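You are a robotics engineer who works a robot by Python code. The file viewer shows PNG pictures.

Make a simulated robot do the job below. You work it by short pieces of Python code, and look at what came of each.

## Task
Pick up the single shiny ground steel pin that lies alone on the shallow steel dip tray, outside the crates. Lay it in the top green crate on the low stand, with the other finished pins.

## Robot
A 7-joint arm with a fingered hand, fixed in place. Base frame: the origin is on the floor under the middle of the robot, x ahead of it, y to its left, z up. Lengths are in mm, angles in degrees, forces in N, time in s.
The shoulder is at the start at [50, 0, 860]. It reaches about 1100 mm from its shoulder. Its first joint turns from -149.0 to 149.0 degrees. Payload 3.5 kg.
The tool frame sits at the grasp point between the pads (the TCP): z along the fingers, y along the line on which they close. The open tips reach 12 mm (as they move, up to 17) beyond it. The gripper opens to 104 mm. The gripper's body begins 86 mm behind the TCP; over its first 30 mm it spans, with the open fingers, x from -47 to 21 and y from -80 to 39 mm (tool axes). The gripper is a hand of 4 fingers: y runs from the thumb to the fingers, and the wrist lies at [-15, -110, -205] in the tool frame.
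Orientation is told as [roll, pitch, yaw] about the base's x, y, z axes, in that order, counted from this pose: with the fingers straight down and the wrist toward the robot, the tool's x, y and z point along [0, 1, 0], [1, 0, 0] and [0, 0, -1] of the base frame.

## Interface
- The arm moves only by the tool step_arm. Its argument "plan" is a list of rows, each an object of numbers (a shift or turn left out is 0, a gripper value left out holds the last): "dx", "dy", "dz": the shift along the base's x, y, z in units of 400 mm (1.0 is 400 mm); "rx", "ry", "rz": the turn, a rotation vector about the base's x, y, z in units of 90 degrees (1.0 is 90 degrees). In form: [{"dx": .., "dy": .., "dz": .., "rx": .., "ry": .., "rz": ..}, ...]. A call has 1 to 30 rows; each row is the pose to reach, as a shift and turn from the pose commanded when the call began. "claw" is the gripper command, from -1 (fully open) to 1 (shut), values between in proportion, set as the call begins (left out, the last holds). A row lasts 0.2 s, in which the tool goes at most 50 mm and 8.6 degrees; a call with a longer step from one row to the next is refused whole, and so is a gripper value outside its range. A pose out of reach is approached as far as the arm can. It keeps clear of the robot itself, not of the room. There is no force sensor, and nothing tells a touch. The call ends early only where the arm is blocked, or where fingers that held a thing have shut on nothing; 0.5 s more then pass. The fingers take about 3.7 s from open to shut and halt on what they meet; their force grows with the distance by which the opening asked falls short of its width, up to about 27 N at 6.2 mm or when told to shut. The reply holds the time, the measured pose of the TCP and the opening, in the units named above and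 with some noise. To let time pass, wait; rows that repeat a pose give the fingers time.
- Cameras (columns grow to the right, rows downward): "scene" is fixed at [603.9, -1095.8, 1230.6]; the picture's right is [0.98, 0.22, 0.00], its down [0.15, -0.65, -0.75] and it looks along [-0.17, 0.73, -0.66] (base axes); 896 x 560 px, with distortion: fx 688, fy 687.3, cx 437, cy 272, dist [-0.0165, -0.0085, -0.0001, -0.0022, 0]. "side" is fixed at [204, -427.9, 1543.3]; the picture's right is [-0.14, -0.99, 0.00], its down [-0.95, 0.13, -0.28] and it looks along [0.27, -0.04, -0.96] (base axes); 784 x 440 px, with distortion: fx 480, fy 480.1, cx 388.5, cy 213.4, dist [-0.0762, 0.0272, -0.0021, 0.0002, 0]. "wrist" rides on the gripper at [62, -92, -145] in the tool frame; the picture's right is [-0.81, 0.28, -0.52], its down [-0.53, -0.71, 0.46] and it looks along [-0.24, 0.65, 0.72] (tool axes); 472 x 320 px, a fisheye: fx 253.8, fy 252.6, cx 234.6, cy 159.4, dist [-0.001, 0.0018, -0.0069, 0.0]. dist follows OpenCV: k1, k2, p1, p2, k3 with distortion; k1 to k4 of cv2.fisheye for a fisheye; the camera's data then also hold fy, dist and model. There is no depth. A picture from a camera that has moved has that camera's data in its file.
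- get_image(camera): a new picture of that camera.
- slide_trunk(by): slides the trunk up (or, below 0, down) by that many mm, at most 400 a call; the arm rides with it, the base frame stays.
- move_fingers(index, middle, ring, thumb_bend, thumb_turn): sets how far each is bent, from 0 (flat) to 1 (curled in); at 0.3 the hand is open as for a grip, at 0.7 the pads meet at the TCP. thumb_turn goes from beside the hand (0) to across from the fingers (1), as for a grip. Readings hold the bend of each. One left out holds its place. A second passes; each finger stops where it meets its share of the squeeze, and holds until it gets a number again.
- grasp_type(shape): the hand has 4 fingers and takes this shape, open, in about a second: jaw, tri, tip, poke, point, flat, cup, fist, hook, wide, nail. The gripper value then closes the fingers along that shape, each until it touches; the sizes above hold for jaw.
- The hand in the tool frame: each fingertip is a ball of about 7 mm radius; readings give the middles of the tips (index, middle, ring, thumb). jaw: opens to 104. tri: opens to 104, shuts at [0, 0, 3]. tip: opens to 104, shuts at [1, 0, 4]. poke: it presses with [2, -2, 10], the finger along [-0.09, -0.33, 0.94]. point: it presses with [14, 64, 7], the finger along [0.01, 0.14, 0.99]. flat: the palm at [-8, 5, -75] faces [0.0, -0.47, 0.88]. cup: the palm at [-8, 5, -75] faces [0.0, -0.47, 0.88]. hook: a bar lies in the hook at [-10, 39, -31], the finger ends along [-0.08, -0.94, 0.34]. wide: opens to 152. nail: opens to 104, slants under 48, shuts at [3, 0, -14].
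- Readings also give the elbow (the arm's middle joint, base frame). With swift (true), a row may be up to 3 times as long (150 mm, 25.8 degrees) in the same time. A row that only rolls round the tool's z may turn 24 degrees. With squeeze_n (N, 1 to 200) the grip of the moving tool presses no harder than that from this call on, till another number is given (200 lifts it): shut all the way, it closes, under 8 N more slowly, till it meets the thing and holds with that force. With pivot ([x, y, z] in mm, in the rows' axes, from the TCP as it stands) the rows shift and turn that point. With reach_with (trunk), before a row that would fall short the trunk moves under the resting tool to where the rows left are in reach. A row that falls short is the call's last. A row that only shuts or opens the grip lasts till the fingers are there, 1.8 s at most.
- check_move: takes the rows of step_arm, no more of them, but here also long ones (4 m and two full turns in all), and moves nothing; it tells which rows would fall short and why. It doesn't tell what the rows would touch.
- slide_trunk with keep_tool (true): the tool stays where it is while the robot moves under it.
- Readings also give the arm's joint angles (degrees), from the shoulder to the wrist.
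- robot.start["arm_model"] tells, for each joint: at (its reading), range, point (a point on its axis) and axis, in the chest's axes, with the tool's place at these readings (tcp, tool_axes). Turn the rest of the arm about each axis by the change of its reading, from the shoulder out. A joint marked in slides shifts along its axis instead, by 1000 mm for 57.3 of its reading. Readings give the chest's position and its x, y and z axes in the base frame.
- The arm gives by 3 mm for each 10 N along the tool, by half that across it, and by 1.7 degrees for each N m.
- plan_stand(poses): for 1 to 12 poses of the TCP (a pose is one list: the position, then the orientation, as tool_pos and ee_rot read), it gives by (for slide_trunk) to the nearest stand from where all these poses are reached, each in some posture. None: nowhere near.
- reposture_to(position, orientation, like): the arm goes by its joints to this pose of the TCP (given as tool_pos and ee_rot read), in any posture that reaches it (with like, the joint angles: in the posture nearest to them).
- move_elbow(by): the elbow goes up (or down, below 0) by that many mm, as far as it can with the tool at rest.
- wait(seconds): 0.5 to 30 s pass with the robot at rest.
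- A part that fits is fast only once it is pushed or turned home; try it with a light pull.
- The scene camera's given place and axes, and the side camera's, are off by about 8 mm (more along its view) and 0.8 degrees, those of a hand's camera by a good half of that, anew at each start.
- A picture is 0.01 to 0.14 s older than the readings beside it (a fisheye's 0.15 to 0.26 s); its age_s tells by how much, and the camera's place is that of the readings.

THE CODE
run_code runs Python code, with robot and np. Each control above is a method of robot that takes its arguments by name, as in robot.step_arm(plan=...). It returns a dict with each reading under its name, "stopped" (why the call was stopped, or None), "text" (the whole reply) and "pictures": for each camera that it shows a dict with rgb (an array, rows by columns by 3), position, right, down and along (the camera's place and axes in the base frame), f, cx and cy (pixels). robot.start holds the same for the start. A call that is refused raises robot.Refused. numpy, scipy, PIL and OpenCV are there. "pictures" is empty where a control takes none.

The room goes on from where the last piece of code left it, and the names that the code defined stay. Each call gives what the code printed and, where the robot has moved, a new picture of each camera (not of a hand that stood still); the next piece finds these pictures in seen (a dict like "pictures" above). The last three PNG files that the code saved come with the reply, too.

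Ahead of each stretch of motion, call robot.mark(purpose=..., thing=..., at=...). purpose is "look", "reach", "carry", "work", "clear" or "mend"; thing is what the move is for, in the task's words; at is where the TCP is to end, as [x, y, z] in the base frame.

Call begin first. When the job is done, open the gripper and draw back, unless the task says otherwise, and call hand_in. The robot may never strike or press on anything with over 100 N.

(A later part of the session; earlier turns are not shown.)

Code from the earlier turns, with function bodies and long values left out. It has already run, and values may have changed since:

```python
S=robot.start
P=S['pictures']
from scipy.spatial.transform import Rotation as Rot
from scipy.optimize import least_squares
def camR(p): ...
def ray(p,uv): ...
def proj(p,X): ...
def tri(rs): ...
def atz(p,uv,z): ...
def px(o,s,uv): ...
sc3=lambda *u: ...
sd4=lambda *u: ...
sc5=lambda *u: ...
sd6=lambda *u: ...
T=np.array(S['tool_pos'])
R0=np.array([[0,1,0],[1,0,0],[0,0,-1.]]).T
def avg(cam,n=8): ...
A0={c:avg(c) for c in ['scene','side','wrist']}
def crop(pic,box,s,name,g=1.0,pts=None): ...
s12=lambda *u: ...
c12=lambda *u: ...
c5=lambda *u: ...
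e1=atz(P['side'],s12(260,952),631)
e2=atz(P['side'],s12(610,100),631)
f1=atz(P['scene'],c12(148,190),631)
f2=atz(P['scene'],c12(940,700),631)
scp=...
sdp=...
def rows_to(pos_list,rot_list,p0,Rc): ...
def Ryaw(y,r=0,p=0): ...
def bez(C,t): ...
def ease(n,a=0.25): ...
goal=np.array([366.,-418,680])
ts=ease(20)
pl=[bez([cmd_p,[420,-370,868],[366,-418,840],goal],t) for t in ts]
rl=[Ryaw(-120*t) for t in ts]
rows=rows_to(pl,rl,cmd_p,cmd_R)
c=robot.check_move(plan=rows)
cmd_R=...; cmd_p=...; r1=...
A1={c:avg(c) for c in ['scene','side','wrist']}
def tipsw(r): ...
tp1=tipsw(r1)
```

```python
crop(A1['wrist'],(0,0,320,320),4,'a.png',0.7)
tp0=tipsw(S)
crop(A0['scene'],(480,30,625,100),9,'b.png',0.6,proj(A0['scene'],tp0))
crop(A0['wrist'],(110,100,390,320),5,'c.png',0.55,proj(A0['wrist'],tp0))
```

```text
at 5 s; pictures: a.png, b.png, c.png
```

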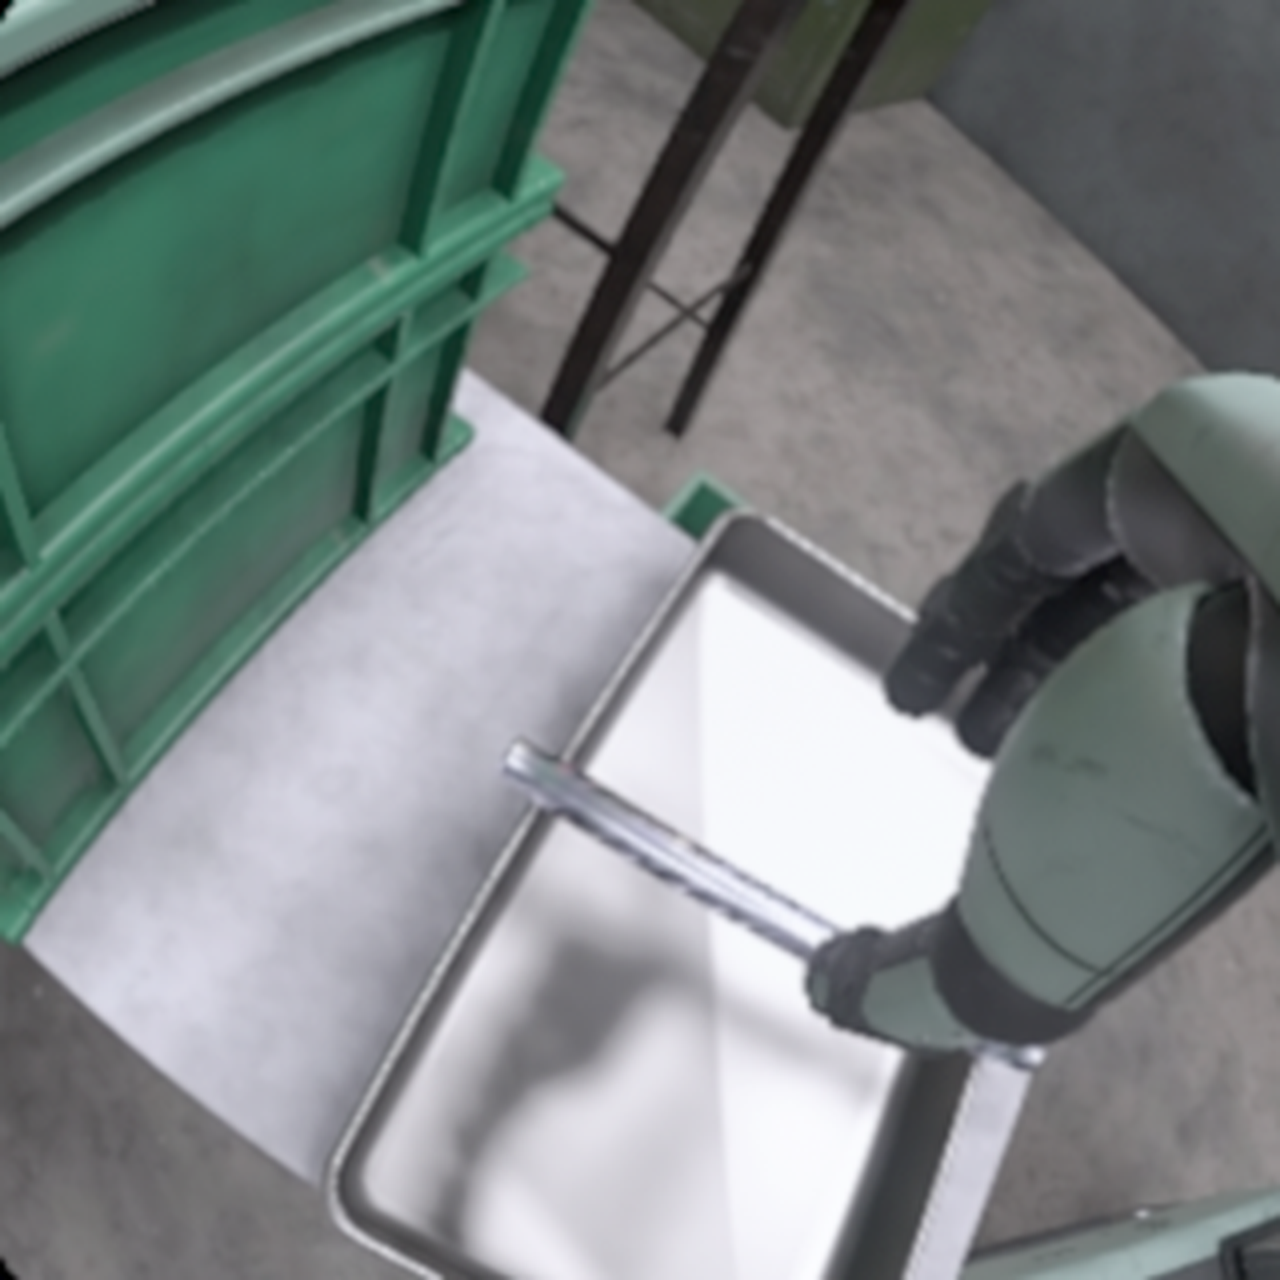

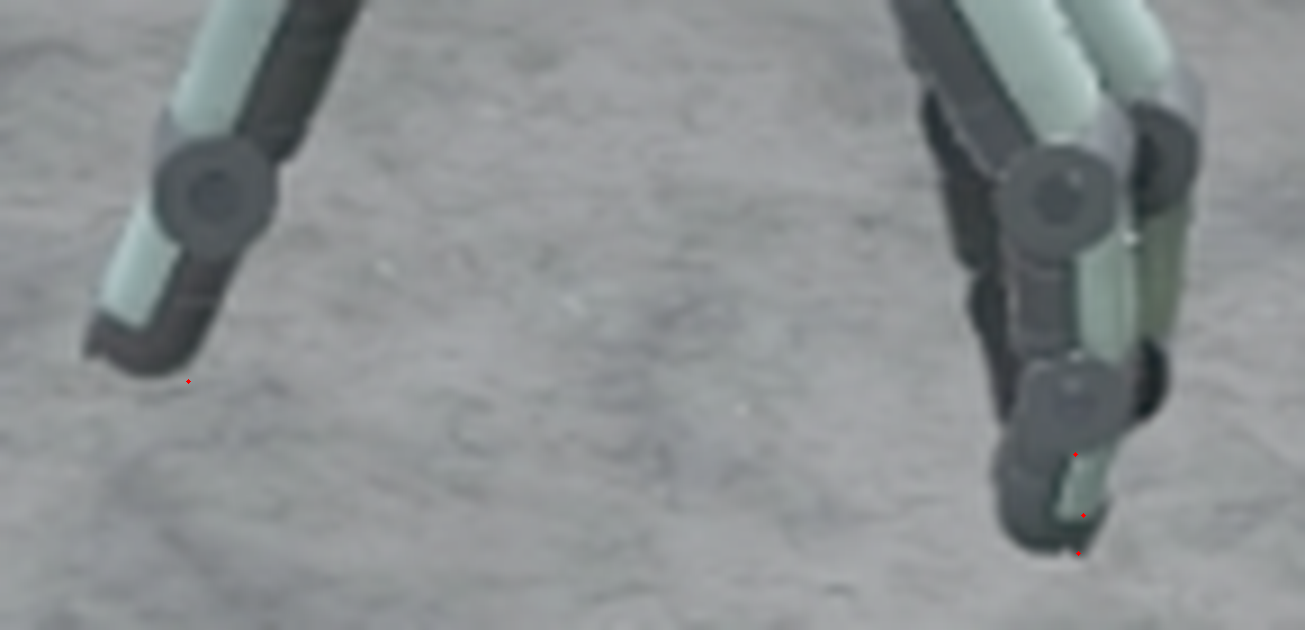

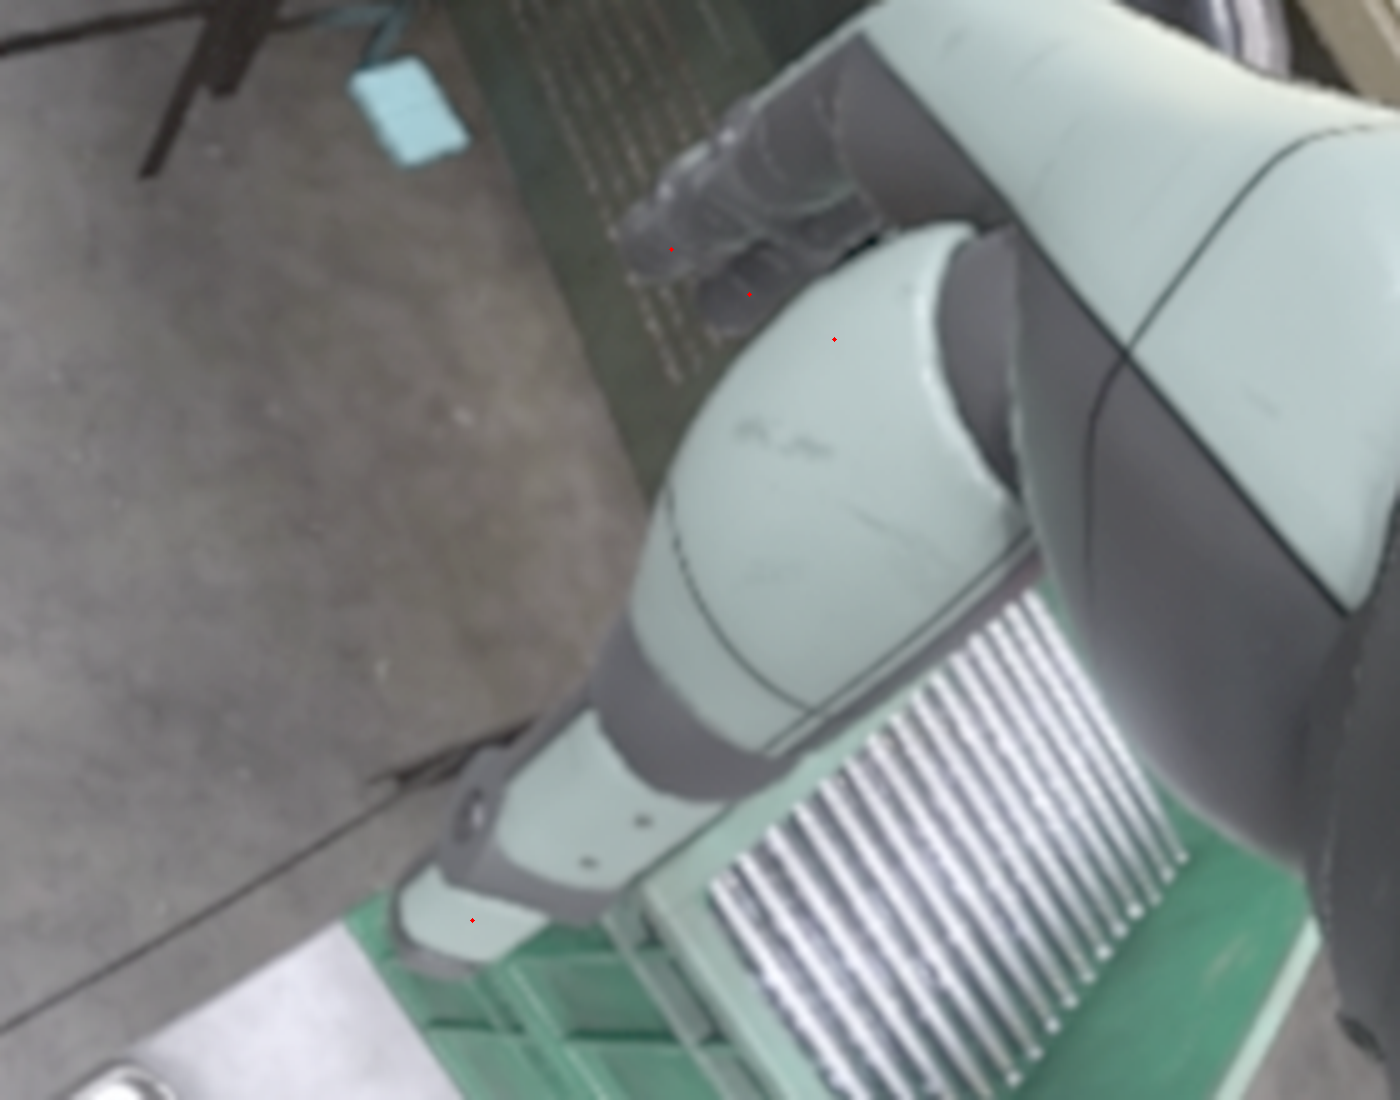

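```python
crop(A0['side'],(280,0,540,230),5,'d.png',0.6)
crop(A0['side'],(290,170,470,345),6,'e.png',0.7)
crop(A0['scene'],(260,190,450,385),6,'f.png',0.7)
```

```text
at 5 s; pictures: d.png, e.png, f.png
```

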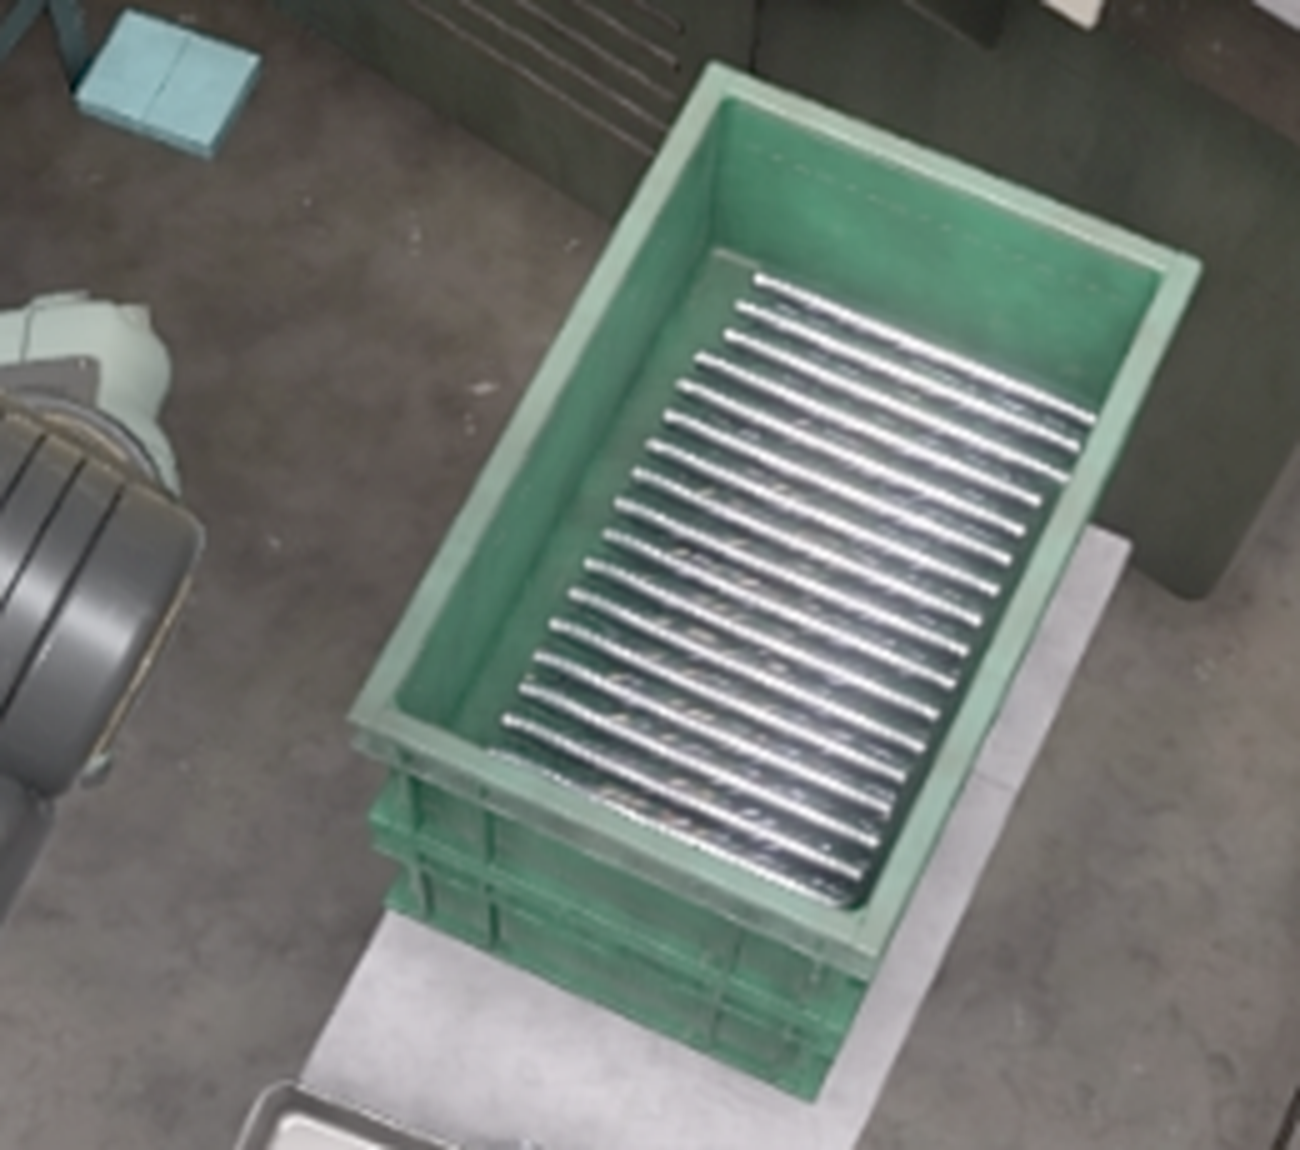

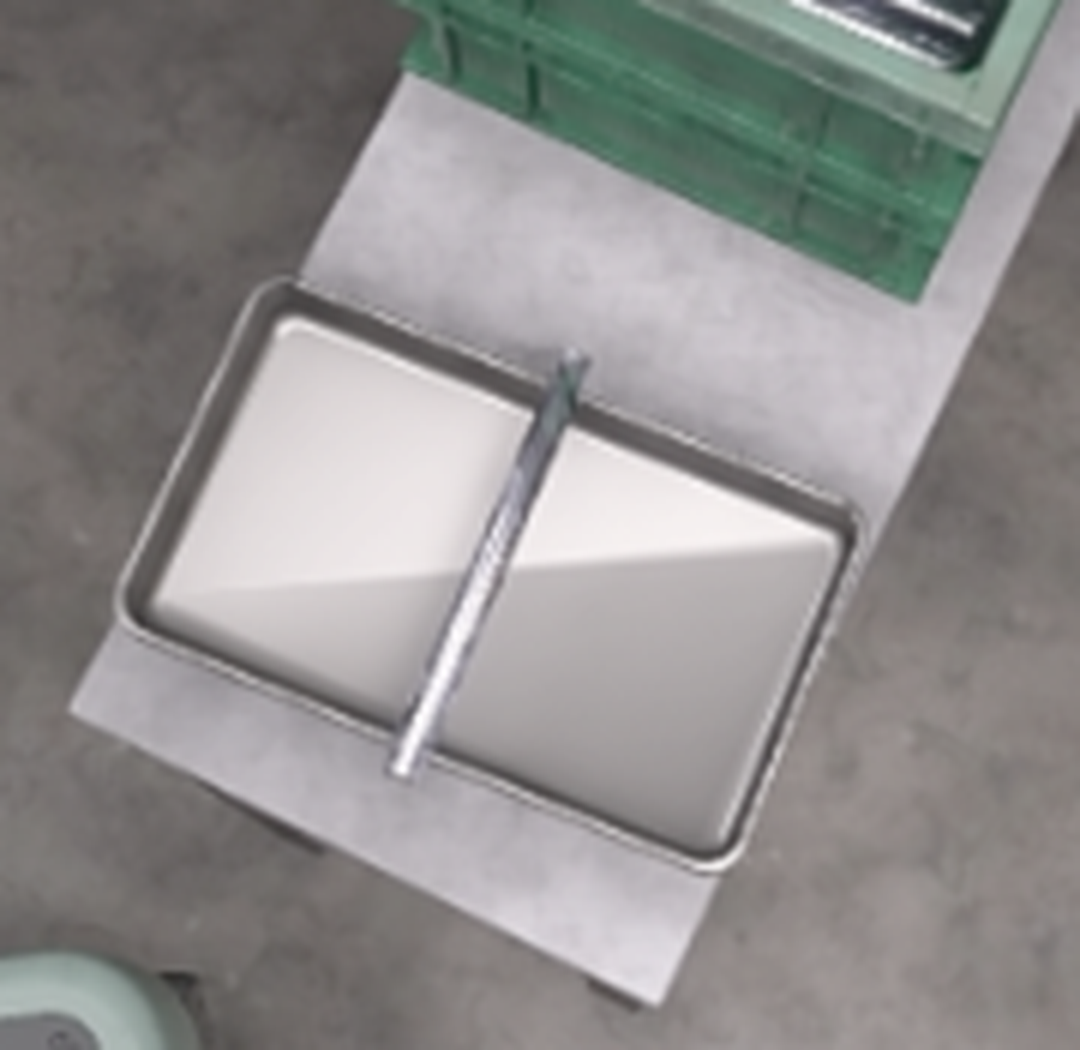

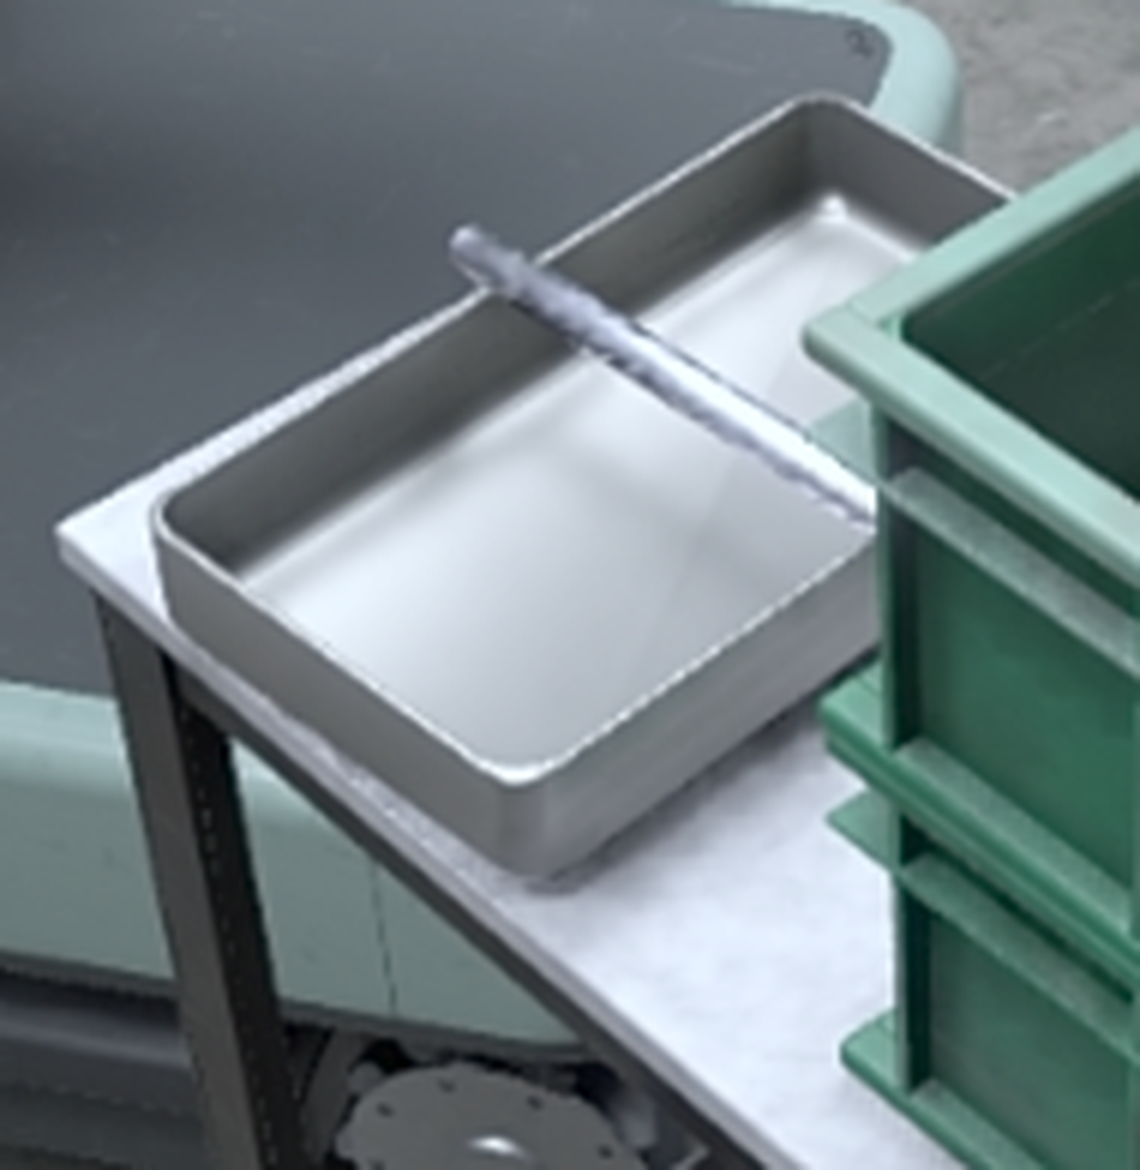

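```python
mk=lambda o,s:(lambda *u:px(o,s,u))
d5=mk((280,0),5);e6=mk((290,170),6);f6=mk((260,190),6);w14=mk((0,0),4);w16=mk((100,115),6);w05=mk((110,100),5);b9=mk((480,30),9);h10=mk((315,160),10)
views={'sc':(A0['scene'],0),'sd':(A0['side'],1),'w0':(A0['wrist'],2),'w1':(A1['wrist'],2)}
OBS={'A':dict(sc=sc3(413,35),sd=d5(351,716),w0=w05(645,885)),'B':dict(sc=f6(805,332),sd=d5(873,952)),'C':dict(sc=sc3(772,757),sd=d5(1200,261)),'D':dict(sc=sc3(1114,410),sd=d5(712,61)),
'stand':dict(sc=f6(57,527),sd=e6(660,1005)),'t1':dict(sc=f6(162,510),sd=e6(728,865)),'t2':dict(sc=f6(520,778),sd=e6(857,512),w1=w14(738,515)),'t3':dict(sc=f6(820,98),sd=e6(123,614)),
't4':dict(sd=e6(274,280),w1=w14(335,1205),w0=w05(125,1065)),'e1':dict(sc=c12(148,190),sd=s12(260,952),w1=w16(955,897)),'e2':dict(sd=s12(610,100),w1=w16(168,445)),
'cb':dict(sc=f6(842,1052),sd=e6(917,300),w1=w14(472,430)),'cm':dict(sc=f6(820,705),w1=w14(564,175)),'cr':dict(sc=f6(828,818),w1=w14(529,270)),
'b1':dict(sd=d5(130,10),w0=w05(415,57)),'b2':dict(sd=d5(260,58),w0=w05(470,140)),
'r14':dict(sd=d5(1036,499),w0=w05(1135,911)),'r11':dict(sd=d5(993,590),w0=w05(1088,977)),'r8':dict(sd=d5(950,683),w0=w05(1035,1053))}
KN=[('sc',tp0[3],b9(148,325)),('sc',tp0[2],b9(1048,500)),('sc',tp1[3],h10(738,510)),('sc',tp1[0],h10(446,755)),
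('w1',tp1[0],w16(778,335)),('w1',tp1[1],w16(880,399)),('w1',tp1[3],w16(682,778)),('w0',tp0[0],w05(655,245)),('w0',tp0[1],w05(728,295)),('w0',tp0[3],w05(445,917))]
def corr(p,c):
    q=dict(p); R=camR(p); q['position']=p['position']+R.T@c[:3]
    R2=Rot.from_rotvec(c[3:],degrees=True).as_matrix()@R; q['right'],q['down'],q['along']=R2; return q
def BA():
    names=list(OBS); X0=[tri([ray(views[v][0],u) for v,u in OBS[n].items()])[0] for n in names]
    sig=np.array([[6,6,10,.6,.6,.6]]*2+[[3.5,3.5,6,.4,.4,.4]])
    def un(x):
        C=x[:18].reshape(3,6); return C,{k:corr(p,C[i]) for k,(p,i) in views.items()},dict(zip(names,x[18:].reshape(-1,3)))
    def res(x):
        C,V,X=un(x); r=[(C/sig).ravel()]
        for n in names:
            for v,u in OBS[n].items(): r.append((proj(V[v],X[n])[0]-u)/0.6)
        for v,Y,u in KN: r.append((proj(V[v],Y)[0]-u)/0.8)
        for g in (['A','B','C','D'],['t1','t2','t3','t4'],['e1','e2']):
            z=np.array([X[n][2] for n in g]); r.append((z-z.mean())/0.5)
        xy=np.array([X[n][:2] for n in ['B','cb','cm','cr']]); r.append((xy-xy.mean(0)).ravel()/1.5)
        return np.concatenate(r)
    s=least_squares(res,np.r_[np.zeros(18),np.ravel(X0)],loss='soft_l1'); C,V,X=un(s.x)
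    sd=np.sqrt(np.diag(np.linalg.inv(s.jac.T@s.jac)))[18:].reshape(-1,3)
    print(C,s.cost)
    for n,e in zip(names,sd): print(n,X[n],e,{v:np.round(proj(V[v],X[n])[0]-u,1).tolist() for v,u in OBS[n].items()})
    for v,Y,u in KN: print(v,proj(V[v],Y)[0]-u)
    return C,V,X
C,V,X=BA()
print((X['e1']+X['e2'])/2,np.linalg.norm(X['e1']-X['e2']),np.degrees(np.arctan2(*(X['e2']-X['e1'])[[1,0]])))
for off in (0,1):
    for i in (0,5,10,13,14,15): print(off,i,*tri([ray(V['sc'],c5(*scp[i])),ray(V['sd'],sd4(*sdp[i+off]))]))
```

```text
[[-6.4 -1.7 -3.9  0.6 -0.7 -0.3]
 [ 0.1 -1.3  6.   0.5  0.2 -0.1]
 [ 3.4 -0.4 -3.   0.1 -0.1  0.7]] 27.997615190306668
A [ 550.3 -406.3  773.4] [0.7 0.9 0.9] {'sc': [0.4, -0.1], 'sd': [0.6, -0.1], 'w0': [-0.3, 0.2]}
B [ 440.9 -569.5  773.2] [1.1 1.3 1.1] {'sc': [0.1, -0.5], 'sd': [0.4, 0.2]}
C [ 689.3 -733.9  773.6] [1.9 2.3 1.1] {'sc': [-0.2, 0.3], 'sd': [-0.9, -0.2]}
D [ 798.5 -570.7  773.4] [1.7 2.1 1.1] {'sc': [0.1, -0.1], 'sd': [0.1, 0.2]}
stand [ 219.  -448.4  573.4] [1.5 1.5 2.1] {'sc': [-0.0, 0.0], 'sd': [-0.0, -0.0]}
t1 [ 259.5 -472.8  607.7] [1.4 1.8 1.5] {'sc': [-0.3, 0.5], 'sd': [-1.3, -0.2]}
t2 [ 364.7 -533.6  607.4] [1.2 1.  1.3] {'sc': [1.3, -0.1], 'sd': [-0.1, 0.6], 'w1': [0.4, -0.5]}
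t3 [ 364.9 -291.5  607.6] [1.2 1.5 1.5] {'sc': [-0.0, 0.4], 'sd': [-0.3, 0.0]}
t4 [ 470.2 -353.8  607.5] [0.7 0.8 1.5] {'sd': [0.4, -0.1], 'w1': [0.1, 0.5], 'w0': [2.3, -0.0]}
e1 [ 300.2 -375.3  615.2] [1.2 0.8 1.5] {'sc': [0.6, 0.1], 'sd': [-0.2, 0.0], 'w1': [0.5, -0.2]}
e2 [ 429.5 -450.8  615.5] [0.8 0.9 1.6] {'sd': [0.8, 0.5], 'w1': [-0.2, 0.2]}
cb [ 440.9 -569.   578.9] [0.9 1.1 1.5] {'sc': [-0.0, 0.1], 'sd': [-0.2, 0.0], 'w1': [0.1, -0.1]}
cm [ 439.7 -568.9  679.9] [0.9 1.2 1.1] {'sc': [-0.1, -0.0], 'w1': [-0.2, -0.0]}
cr [ 439.9 -568.4  648.2] [1.  1.2 1.2] {'sc': [-0.3, -0.0], 'w1': [-0.3, -0.1]}
b1 [1515.9 -277.5   -8.8] [50.4  6.5 55.3] {'sd': [-0.1, -0.1], 'w0': [0.1, 0.2]}
b2 [1429.2 -375.2   23.5] [41.5  5.5 47.7] {'sd': [0.2, 0.2], 'w0': [-0.0, -0.5]}
r14 [ 641.7 -679.7  693.4] [2.4 2.8 4. ] {'sd': [-0.0, -0.1], 'w0': [-0.0, 0.1]}
r11 [ 606.  -655.6  693. ] [2.3 2.5 3.8] {'sd': [-0.0, -0.4], 'w0': [-0.2, 0.4]}
r8 [ 569.4 -631.7  693.6] [2.  2.3 3.6] {'sd': [0.0, -0.4], 'w0': [-0.2, 0.3]}
sc [0.4 0.3]
sc [-1.  -0.1]
sc [-0.6 -0.7]
sc [-0.2 -0.4]
w1 [1.  0.3]
w1 [ 0.5 -0. ]
w1 [ 2.1 -0.8]
w0 [-1.4  0.9]
w0 [-0.5 -0.1]
w0 [-1.5 -2.3]
[ 364.9 -413.   615.3] 149.69409939113766 -30.30705975339366
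0 0 [ 568.1 -453.6  686.8] [1.4159446178176, 1.4159446178177555]
0 5 [ 630.  -493.8  686.5] [1.204313012647631, 1.2043130126477035]
0 10 [ 690.5 -534.   686.9] [1.120128153503158, 1.1201281535031269]
0 13 [ 727.  -558.9  686.5] [1.1160230095316797, 1.116023009531674]
0 14 [ 736.  -572.6  686.8] [1.1317559422138688, 1.131755942213961]
0 15 [ 748.4 -579.2  687. ] [1.0639133379045616, 1.0639133379046266]
1 0 [ 572.2 -462.6  697.2] [2.8082340887931747, 2.8082340887931627]
1 5 [ 632.7 -502.1  696.6] [2.5982529187244348, 2.598252918724413]
1 10 [ 692.1 -542.3  697.6] [2.563698369812371, 2.5636983698123634]
1 13 [ 725.6 -570.7  699.9] [0.8315945179326913, 0.8315945179328061]
1 14 [ 737.7 -578.4  696.2] [3.1874315078200155, 3.187431507819879]
1 15 [ 748.5 -587.3  698.1] [2.266962447776952, 2.2669624477770673]
at 5 s; pictures: none, as the robot has not moved
```

```python
def go(goal,yaw,n,ctrl=(),**kw):
    global cmd_p,cmd_R
    goal=np.array(goal,float); ts=ease(n); Rg=Ryaw(yaw) if np.isscalar(yaw) else yaw
    rv=Rot.from_matrix(Rg@cmd_R.T).as_rotvec()
    pl=[bez([cmd_p,*ctrl,goal],t) for t in ts]; rl=[Rot.from_rotvec(rv*t).as_matrix()@cmd_R for t in ts]
    r=robot.step_arm(plan=rows_to(pl,rl,cmd_p,cmd_R),**kw); print(r['stopped'],r['text']); cmd_p=goal; cmd_R=Rg; return r
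robot.mark(purpose='reach',thing='steel pin on the dip tray',at=[365,-413,617])
r2=go([364.4,-413,617.3],-120.3,7)
A2={c:avg(c) for c in ['scene','side','wrist']}
tp2=tipsw(r2); W2=corr(A2['wrist'],C[2])
line=[X['e1']+(X['e2']-X['e1'])*t for t in np.linspace(0,1,7)]
crop(A2['scene'],(315,195,415,295),10,'a.png',0.6,proj(V['sc'],np.r_[tp2,line]))
crop(A2['wrist'],(100,110,320,290),5,'b.png',0.7,proj(W2,np.r_[tp2,line]))
```

```text
None time_s: 7.1
tool_pos: [363.9, -412.2, 617.5]
ee_rot: [-0.1, 0.1, -120.4]
opening: 45.9
shape: tri
bend: [0.52, 0.52, 0.95, 0.53, 1.0]
fingertips: [[8.8, 30.4, 3.3], [-8.2, 31.6, 4.3], [-25.6, -6.7, -54.3], [-0.1, -30.6, 2.2]]
joint angles: [40.9, 85.6, 1.7, 2.5, -36.8, -80.1, 84.2]
elbow: [331.7, -242.4, 829.8]
joints allow a turn about the tool's z of: [60.0, -200.0]
trunk travel left (down, up): [-345.0, 365.0]
chest position: [-0.4, -0.1, 859.8]
chest axes: [[1.0, 0.0, 0.0006], [0.0, 1.0, 0.0001], [-0.0006, -0.0001, 1.0]]
at 7 s; pictures: scene, wrist, side, a.png, b.png
```

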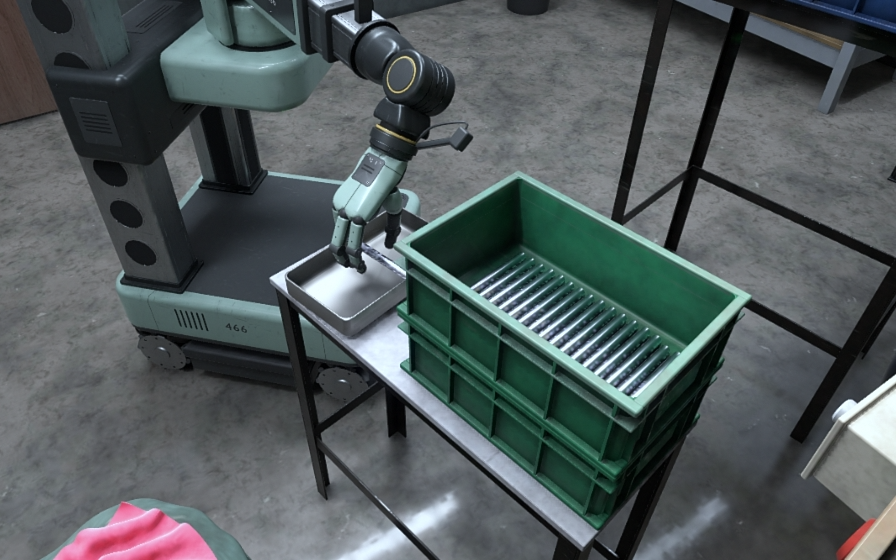

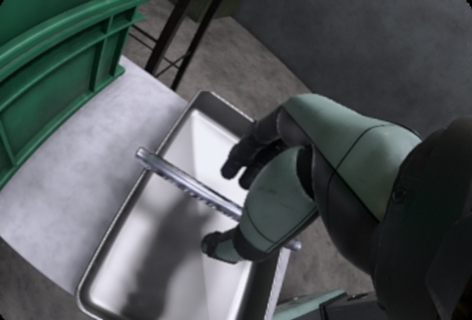

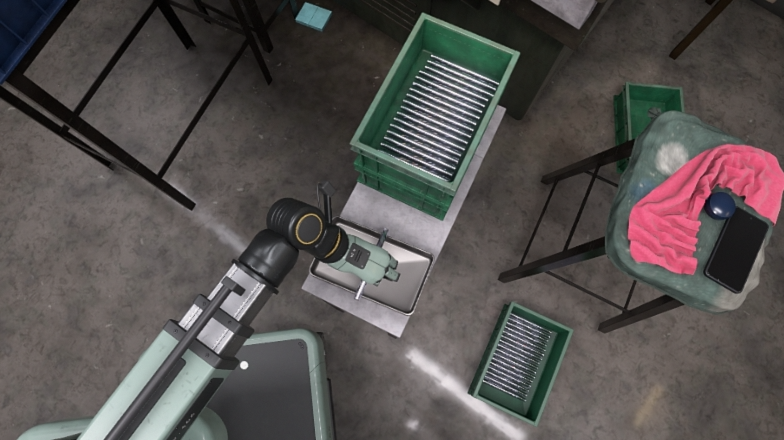

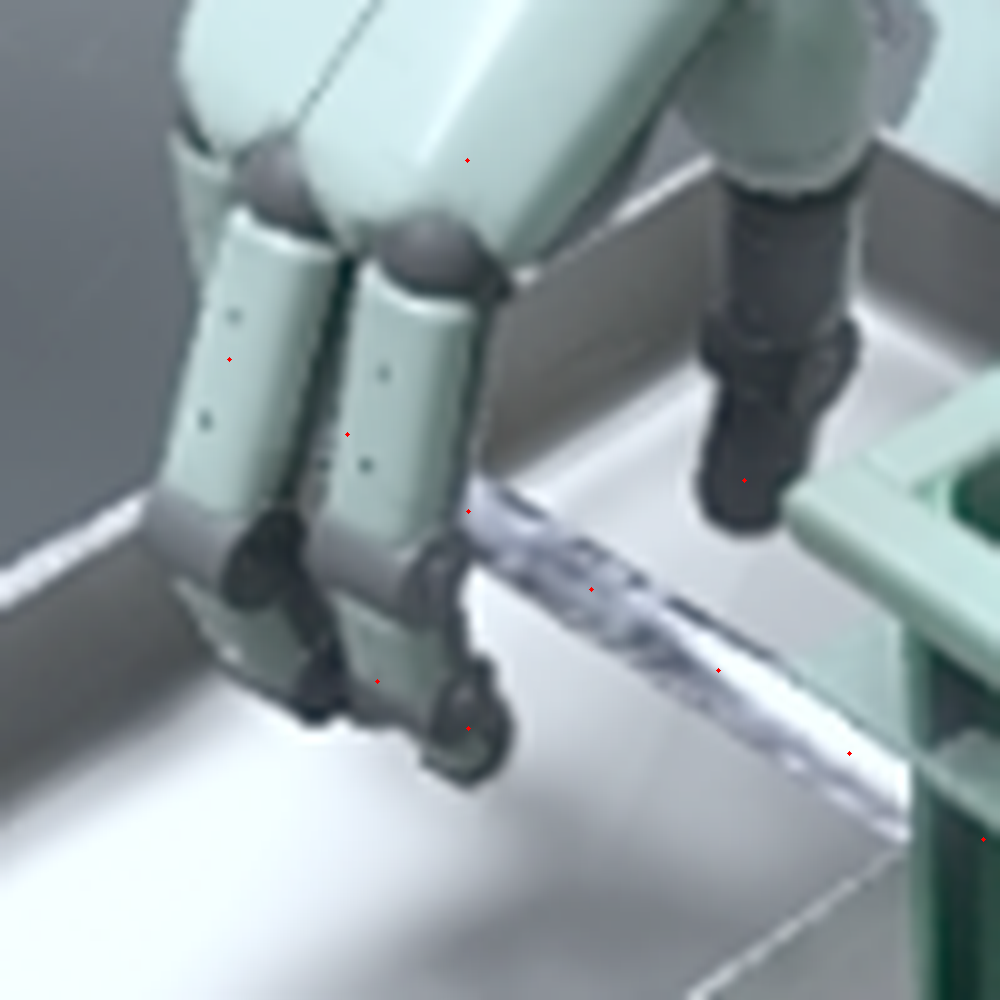

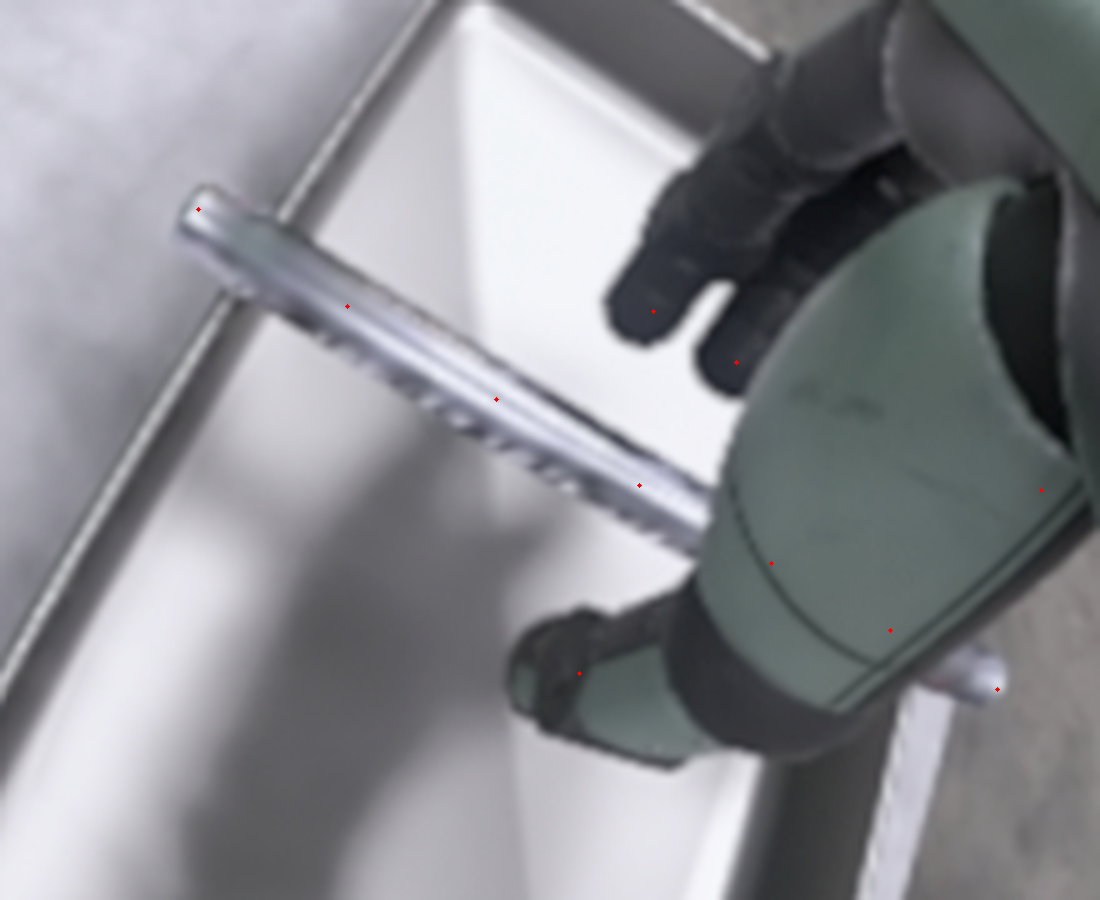

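```python
w25=mk((100,110),5); g10=mk((315,195),10)
views['w2']=(A2['wrist'],2)
OBS['e1']['w2']=w25(997,680); OBS['e2']['w2']=w25(198,210); OBS['t2']['w2']=np.array([204.5,91.]); OBS['cb']['w2']=np.array([125.,70])
KN+= [('sc',tp2[3],g10(745,486)),('sc',tp2[0],g10(468,730))]
C,V,X=BA()
print((X['e1']+X['e2'])/2,np.linalg.norm(X['e1']-X['e2']),np.degrees(np.arctan2(*(X['e2']-X['e1'])[[1,0]])))
```

```text
[[-6.3 -1.2 -3.6  0.6 -0.7 -0.2]
 [ 1.  -0.9  6.8  0.5  0.3 -0. ]
 [ 3.5 -0.3 -3.6  0.1 -0.2  0.6]] 31.234866386052204
A [ 550.2 -406.3  773.4] [0.7 0.9 0.9] {'sc': [0.3, -0.1], 'sd': [0.5, -0.1], 'w0': [-0.4, 0.2]}
B [ 440.9 -569.5  773.2] [1.1 1.2 1. ] {'sc': [0.1, -0.5], 'sd': [0.4, 0.2]}
C [ 689.3 -733.8  773.5] [1.7 2.2 1.1] {'sc': [-0.2, 0.3], 'sd': [-0.8, -0.3]}
D [ 798.4 -570.6  773.4] [1.4 2.  1. ] {'sc': [0.1, -0.1], 'sd': [0.1, 0.2]}
stand [ 219.3 -448.6  573.7] [1.3 1.5 1.9] {'sc': [0.0, -0.0], 'sd': [0.0, 0.0]}
t1 [ 259.7 -472.9  607.6] [1.2 1.8 1.2] {'sc': [-0.3, 0.6], 'sd': [-1.4, -0.2]}
t2 [ 364.8 -533.4  607.2] [0.9 0.8 1. ] {'sc': [1.3, -0.0], 'sd': [-0.2, 0.7], 'w1': [0.2, -0.1], 'w2': [0.2, -0.4]}
t3 [ 365.  -291.5  607.6] [1.1 1.5 1.2] {'sc': [-0.0, 0.5], 'sd': [-0.3, 0.1]}
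t4 [ 470.5 -353.8  607.4] [0.7 0.8 1.2] {'sd': [0.3, -0.1], 'w1': [0.2, 0.5], 'w0': [2.6, -0.1]}
e1 [ 300.4 -376.   616. ] [1.  0.7 1.1] {'sc': [0.5, 0.1], 'sd': [0.1, -0.1], 'w1': [0.5, -1.1], 'w2': [-0.0, 0.5]}
e2 [ 429.7 -450.5  616.2] [0.6 0.8 1.2] {'sd': [0.6, 0.4], 'w1': [-0.2, 0.4], 'w2': [-0.0, -0.1]}
cb [ 441.2 -568.8  578.6] [0.9 1.  1.2] {'sc': [0.1, 0.2], 'sd': [-0.2, 0.0], 'w1': [-0.2, 0.5], 'w2': [0.6, -0.5]}
cm [ 439.8 -569.2  680.3] [0.9 1.1 1. ] {'sc': [-0.2, -0.1], 'w1': [-0.3, -0.0]}
cr [ 440.  -568.6  648.6] [1. 1. 1.] {'sc': [-0.3, -0.0], 'w1': [-0.4, -0.1]}
b1 [1508.2 -277.4    1.1] [47.7  6.2 52.3] {'sd': [-0.1, -0.1], 'w0': [0.1, 0.3]}
b2 [1423.5 -374.5   31.4] [39.3  5.4 45.1] {'sd': [0.2, 0.2], 'w0': [-0.0, -0.4]}
r14 [ 641.3 -679.3  693.8] [2.3 2.6 3.8] {'sd': [-0.0, -0.0], 'w0': [-0.0, 0.0]}
r11 [ 605.8 -655.3  693.4] [2.2 2.4 3.6] {'sd': [-0.0, -0.4], 'w0': [-0.2, 0.3]}
r8 [ 569.1 -631.5  693.8] [1.9 2.2 3.4] {'sd': [0.0, -0.4], 'w0': [-0.2, 0.3]}
sc [0.5 0.3]
sc [-0.9 -0. ]
sc [-0.7 -0.6]
sc [-0.2 -0.3]
w1 [0.8 0.3]
w1 [ 0.3 -0. ]
w1 [ 2. -1.]
w0 [-1.7  1. ]
w0 [-0.8 -0. ]
w0 [-1.4 -2.6]
sc [-0.1 -0.5]
sc [-0.  -0.2]
[ 365.  -413.3  616.1] 149.15416360285366 -29.964551730365624
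at 7 s; pictures: none, as the robot has not moved
```

```python
robot.mark(purpose='reach',thing='steel pin on the dip tray',at=[365,-413,617])
r3=robot.step_arm(plan=[dict(dx=0,dy=0,dz=0)],claw=1,squeeze_n=15); print(r3['stopped'],r3['text'])
A3={c:avg(c,4) for c in ['scene','side','wrist']}
tp3=tipsw(r3); W3=corr(A3['wrist'],C[2]); line=[X['e1']+(X['e2']-X['e1'])*t for t in np.linspace(0,1,7)]
crop(A3['scene'],(315,195,415,295),10,'a.png',0.6,proj(V['sc'],np.r_[tp3,line]))
crop(A3['wrist'],(100,110,320,290),5,'b.png',0.7,proj(W3,np.r_[tp3,line]))
```

```text
None time_s: 10.2
tool_pos: [363.9, -412.2, 617.1]
ee_rot: [-0.1, 0.1, -120.4]
opening: 5.8
shape: tri
bend: [0.66, 0.66, 1.0, 0.69, 1.0]
fingertips: [[8.7, 12.4, 4.3], [-8.6, 11.6, 4.1], [-25.3, -6.2, -65.3], [-0.4, -9.4, 3.1]]
joint angles: [41.0, 85.5, 1.7, 2.5, -36.8, -80.1, 84.2]
elbow: [331.7, -242.4, 829.8]
joints allow a turn about the tool's z of: [60.0, -200.0]
trunk travel left (down, up): [-345.0, 365.0]
chest position: [-0.4, -0.1, 859.8]
chest axes: [[1.0, 0.0, 0.0006], [0.0, 1.0, 0.0001], [-0.0006, -0.0001, 1.0]]
at 10 s; pictures: scene, wrist, side, a.png, b.png
```

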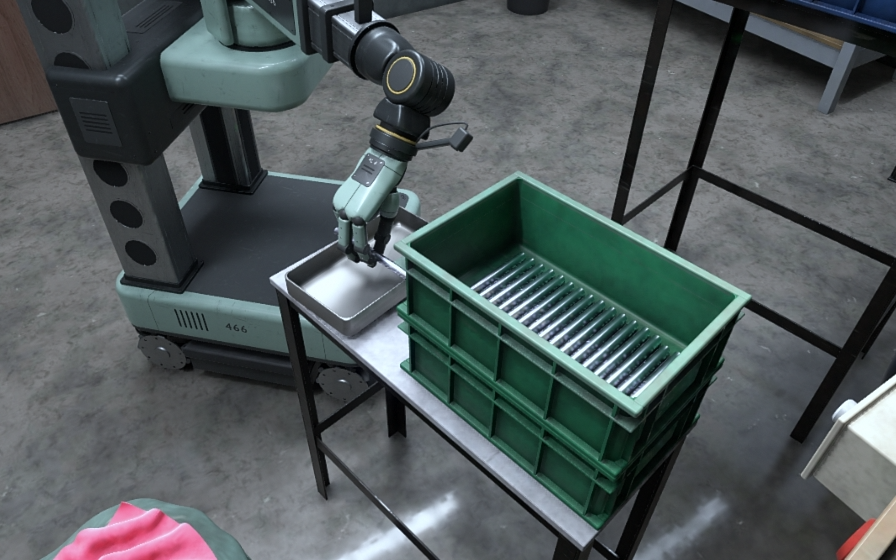

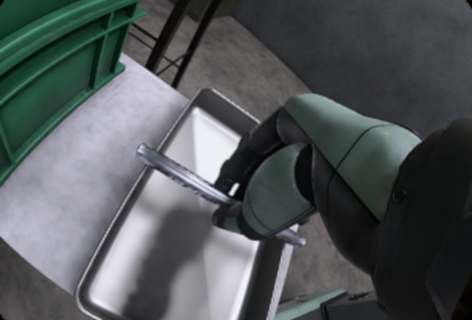

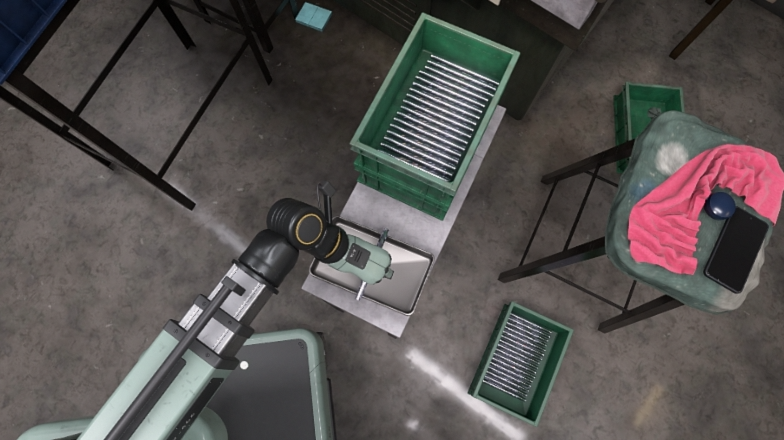

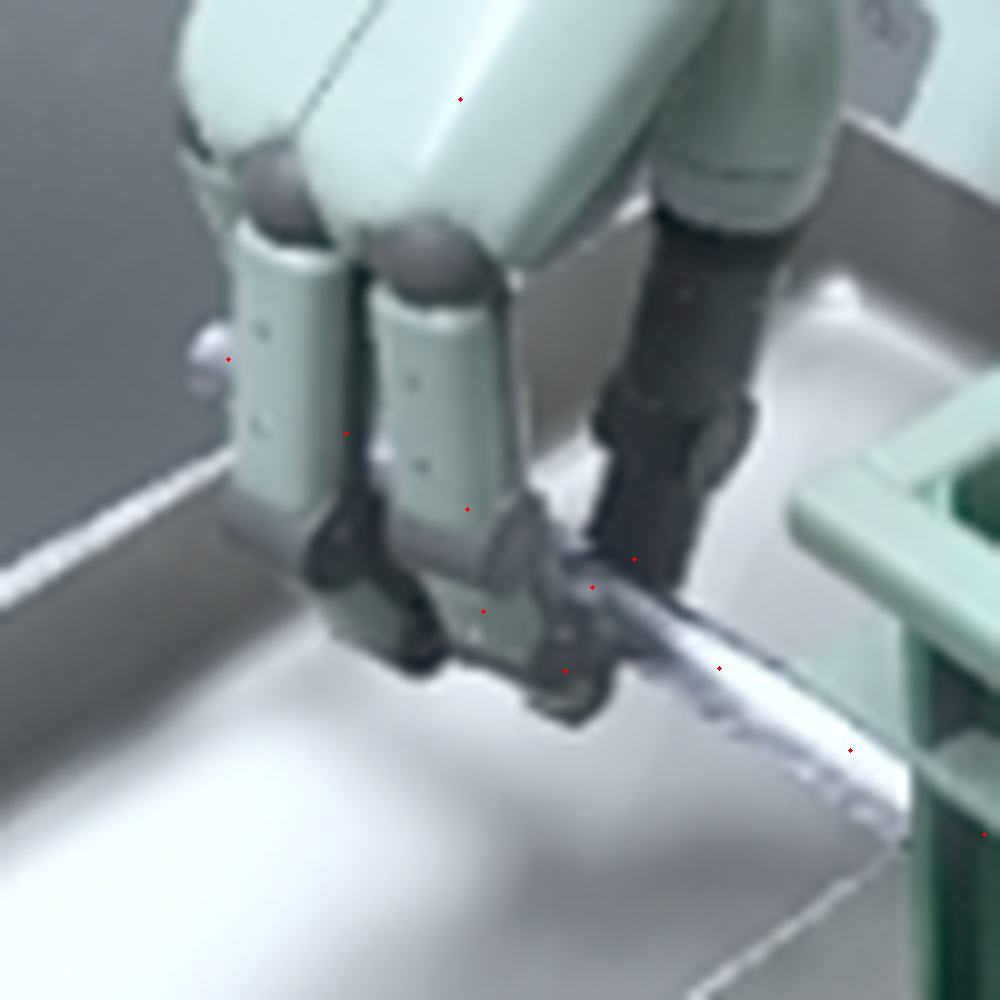

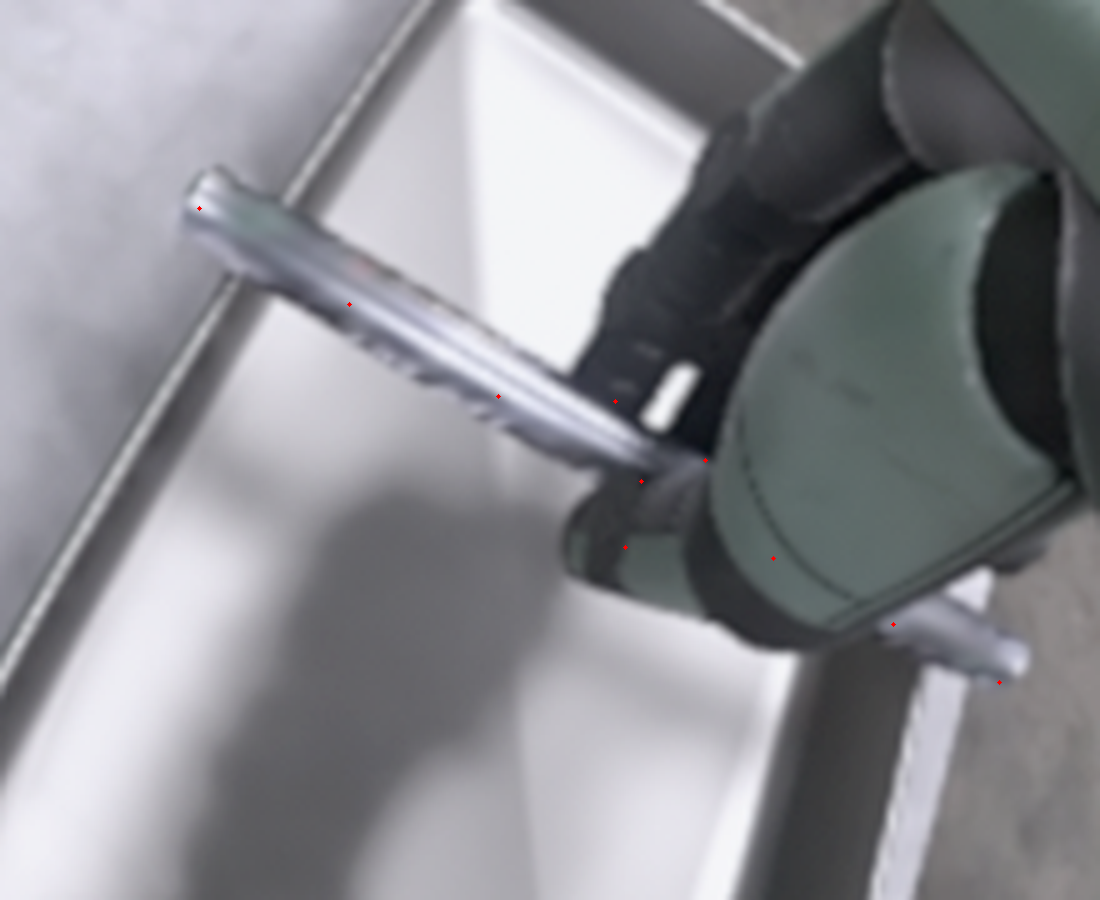

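```python
def Rof(r): return Rot.from_euler('xyz',r['ee_rot'],degrees=True).as_matrix()@R0
crop(A3['side'],(335,220,410,305),12,'a.png',1,proj(V['sd'],line))
E1=tri([ray(W3,w25(1022,660)),ray(V['sc'],g10(212,358))]); print(E1,Rof(r3).T@(E1[0]-r3['tool_pos']))
cc=np.mean([X[k] for k in 'ABCD'],0); u=(X['C']+X['D']-X['A']-X['B']); u[2]=0; u/=np.linalg.norm(u); v=np.array([-u[1],u[0],0]); print(cc,np.degrees(np.arctan2(u[1],u[0])))
L=[atz(V['sd'],sd4(*p),688) for p in sdp]
print([np.round([(p-cc)@u,(p-cc)@v],1).tolist() for p in L])
Rr=[atz(V['sd'],d5(*p),688) for p in [(857,876),(874,843),(888,810),(903,779),(920,747),(934,715),(950,683),(962,651),(976,620),(993,590),(1006,559),(1020,529),(1036,499)]]
print([np.round([(p-cc)@u,(p-cc)@v],1).tolist() for p in Rr])
```

```text
(array([ 298.7, -379.1,  619.4]), [1.0562438812440802, 1.0562438812439776]) [-73.    4.4  -2.1]
[ 619.7 -570.1  773.4] -33.49679912035723
[[-108.7, 67.2], [-93.5, 67.7], [-79.1, 67.8], [-64.3, 68.5], [-49.4, 69.2], [-35.2, 68.0], [-20.8, 67.8], [-5.6, 66.3], [8.2, 68.0], [23.4, 68.0], [37.6, 68.1], [52.4, 67.3], [67.1, 68.0], [81.3, 67.4], [96.6, 61.1], [110.7, 62.5], [125.2, 60.7]]
[[-94.0, -78.6], [-79.1, -79.0], [-64.6, -78.5], [-50.5, -78.6], [-35.7, -79.3], [-21.1, -78.9], [-6.1, -79.2], [8.3, -78.2], [22.8, -78.0], [37.6, -79.0], [52.2, -78.4], [66.7, -78.4], [81.7, -79.0]]
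at 10 s; pictures: a.png
```

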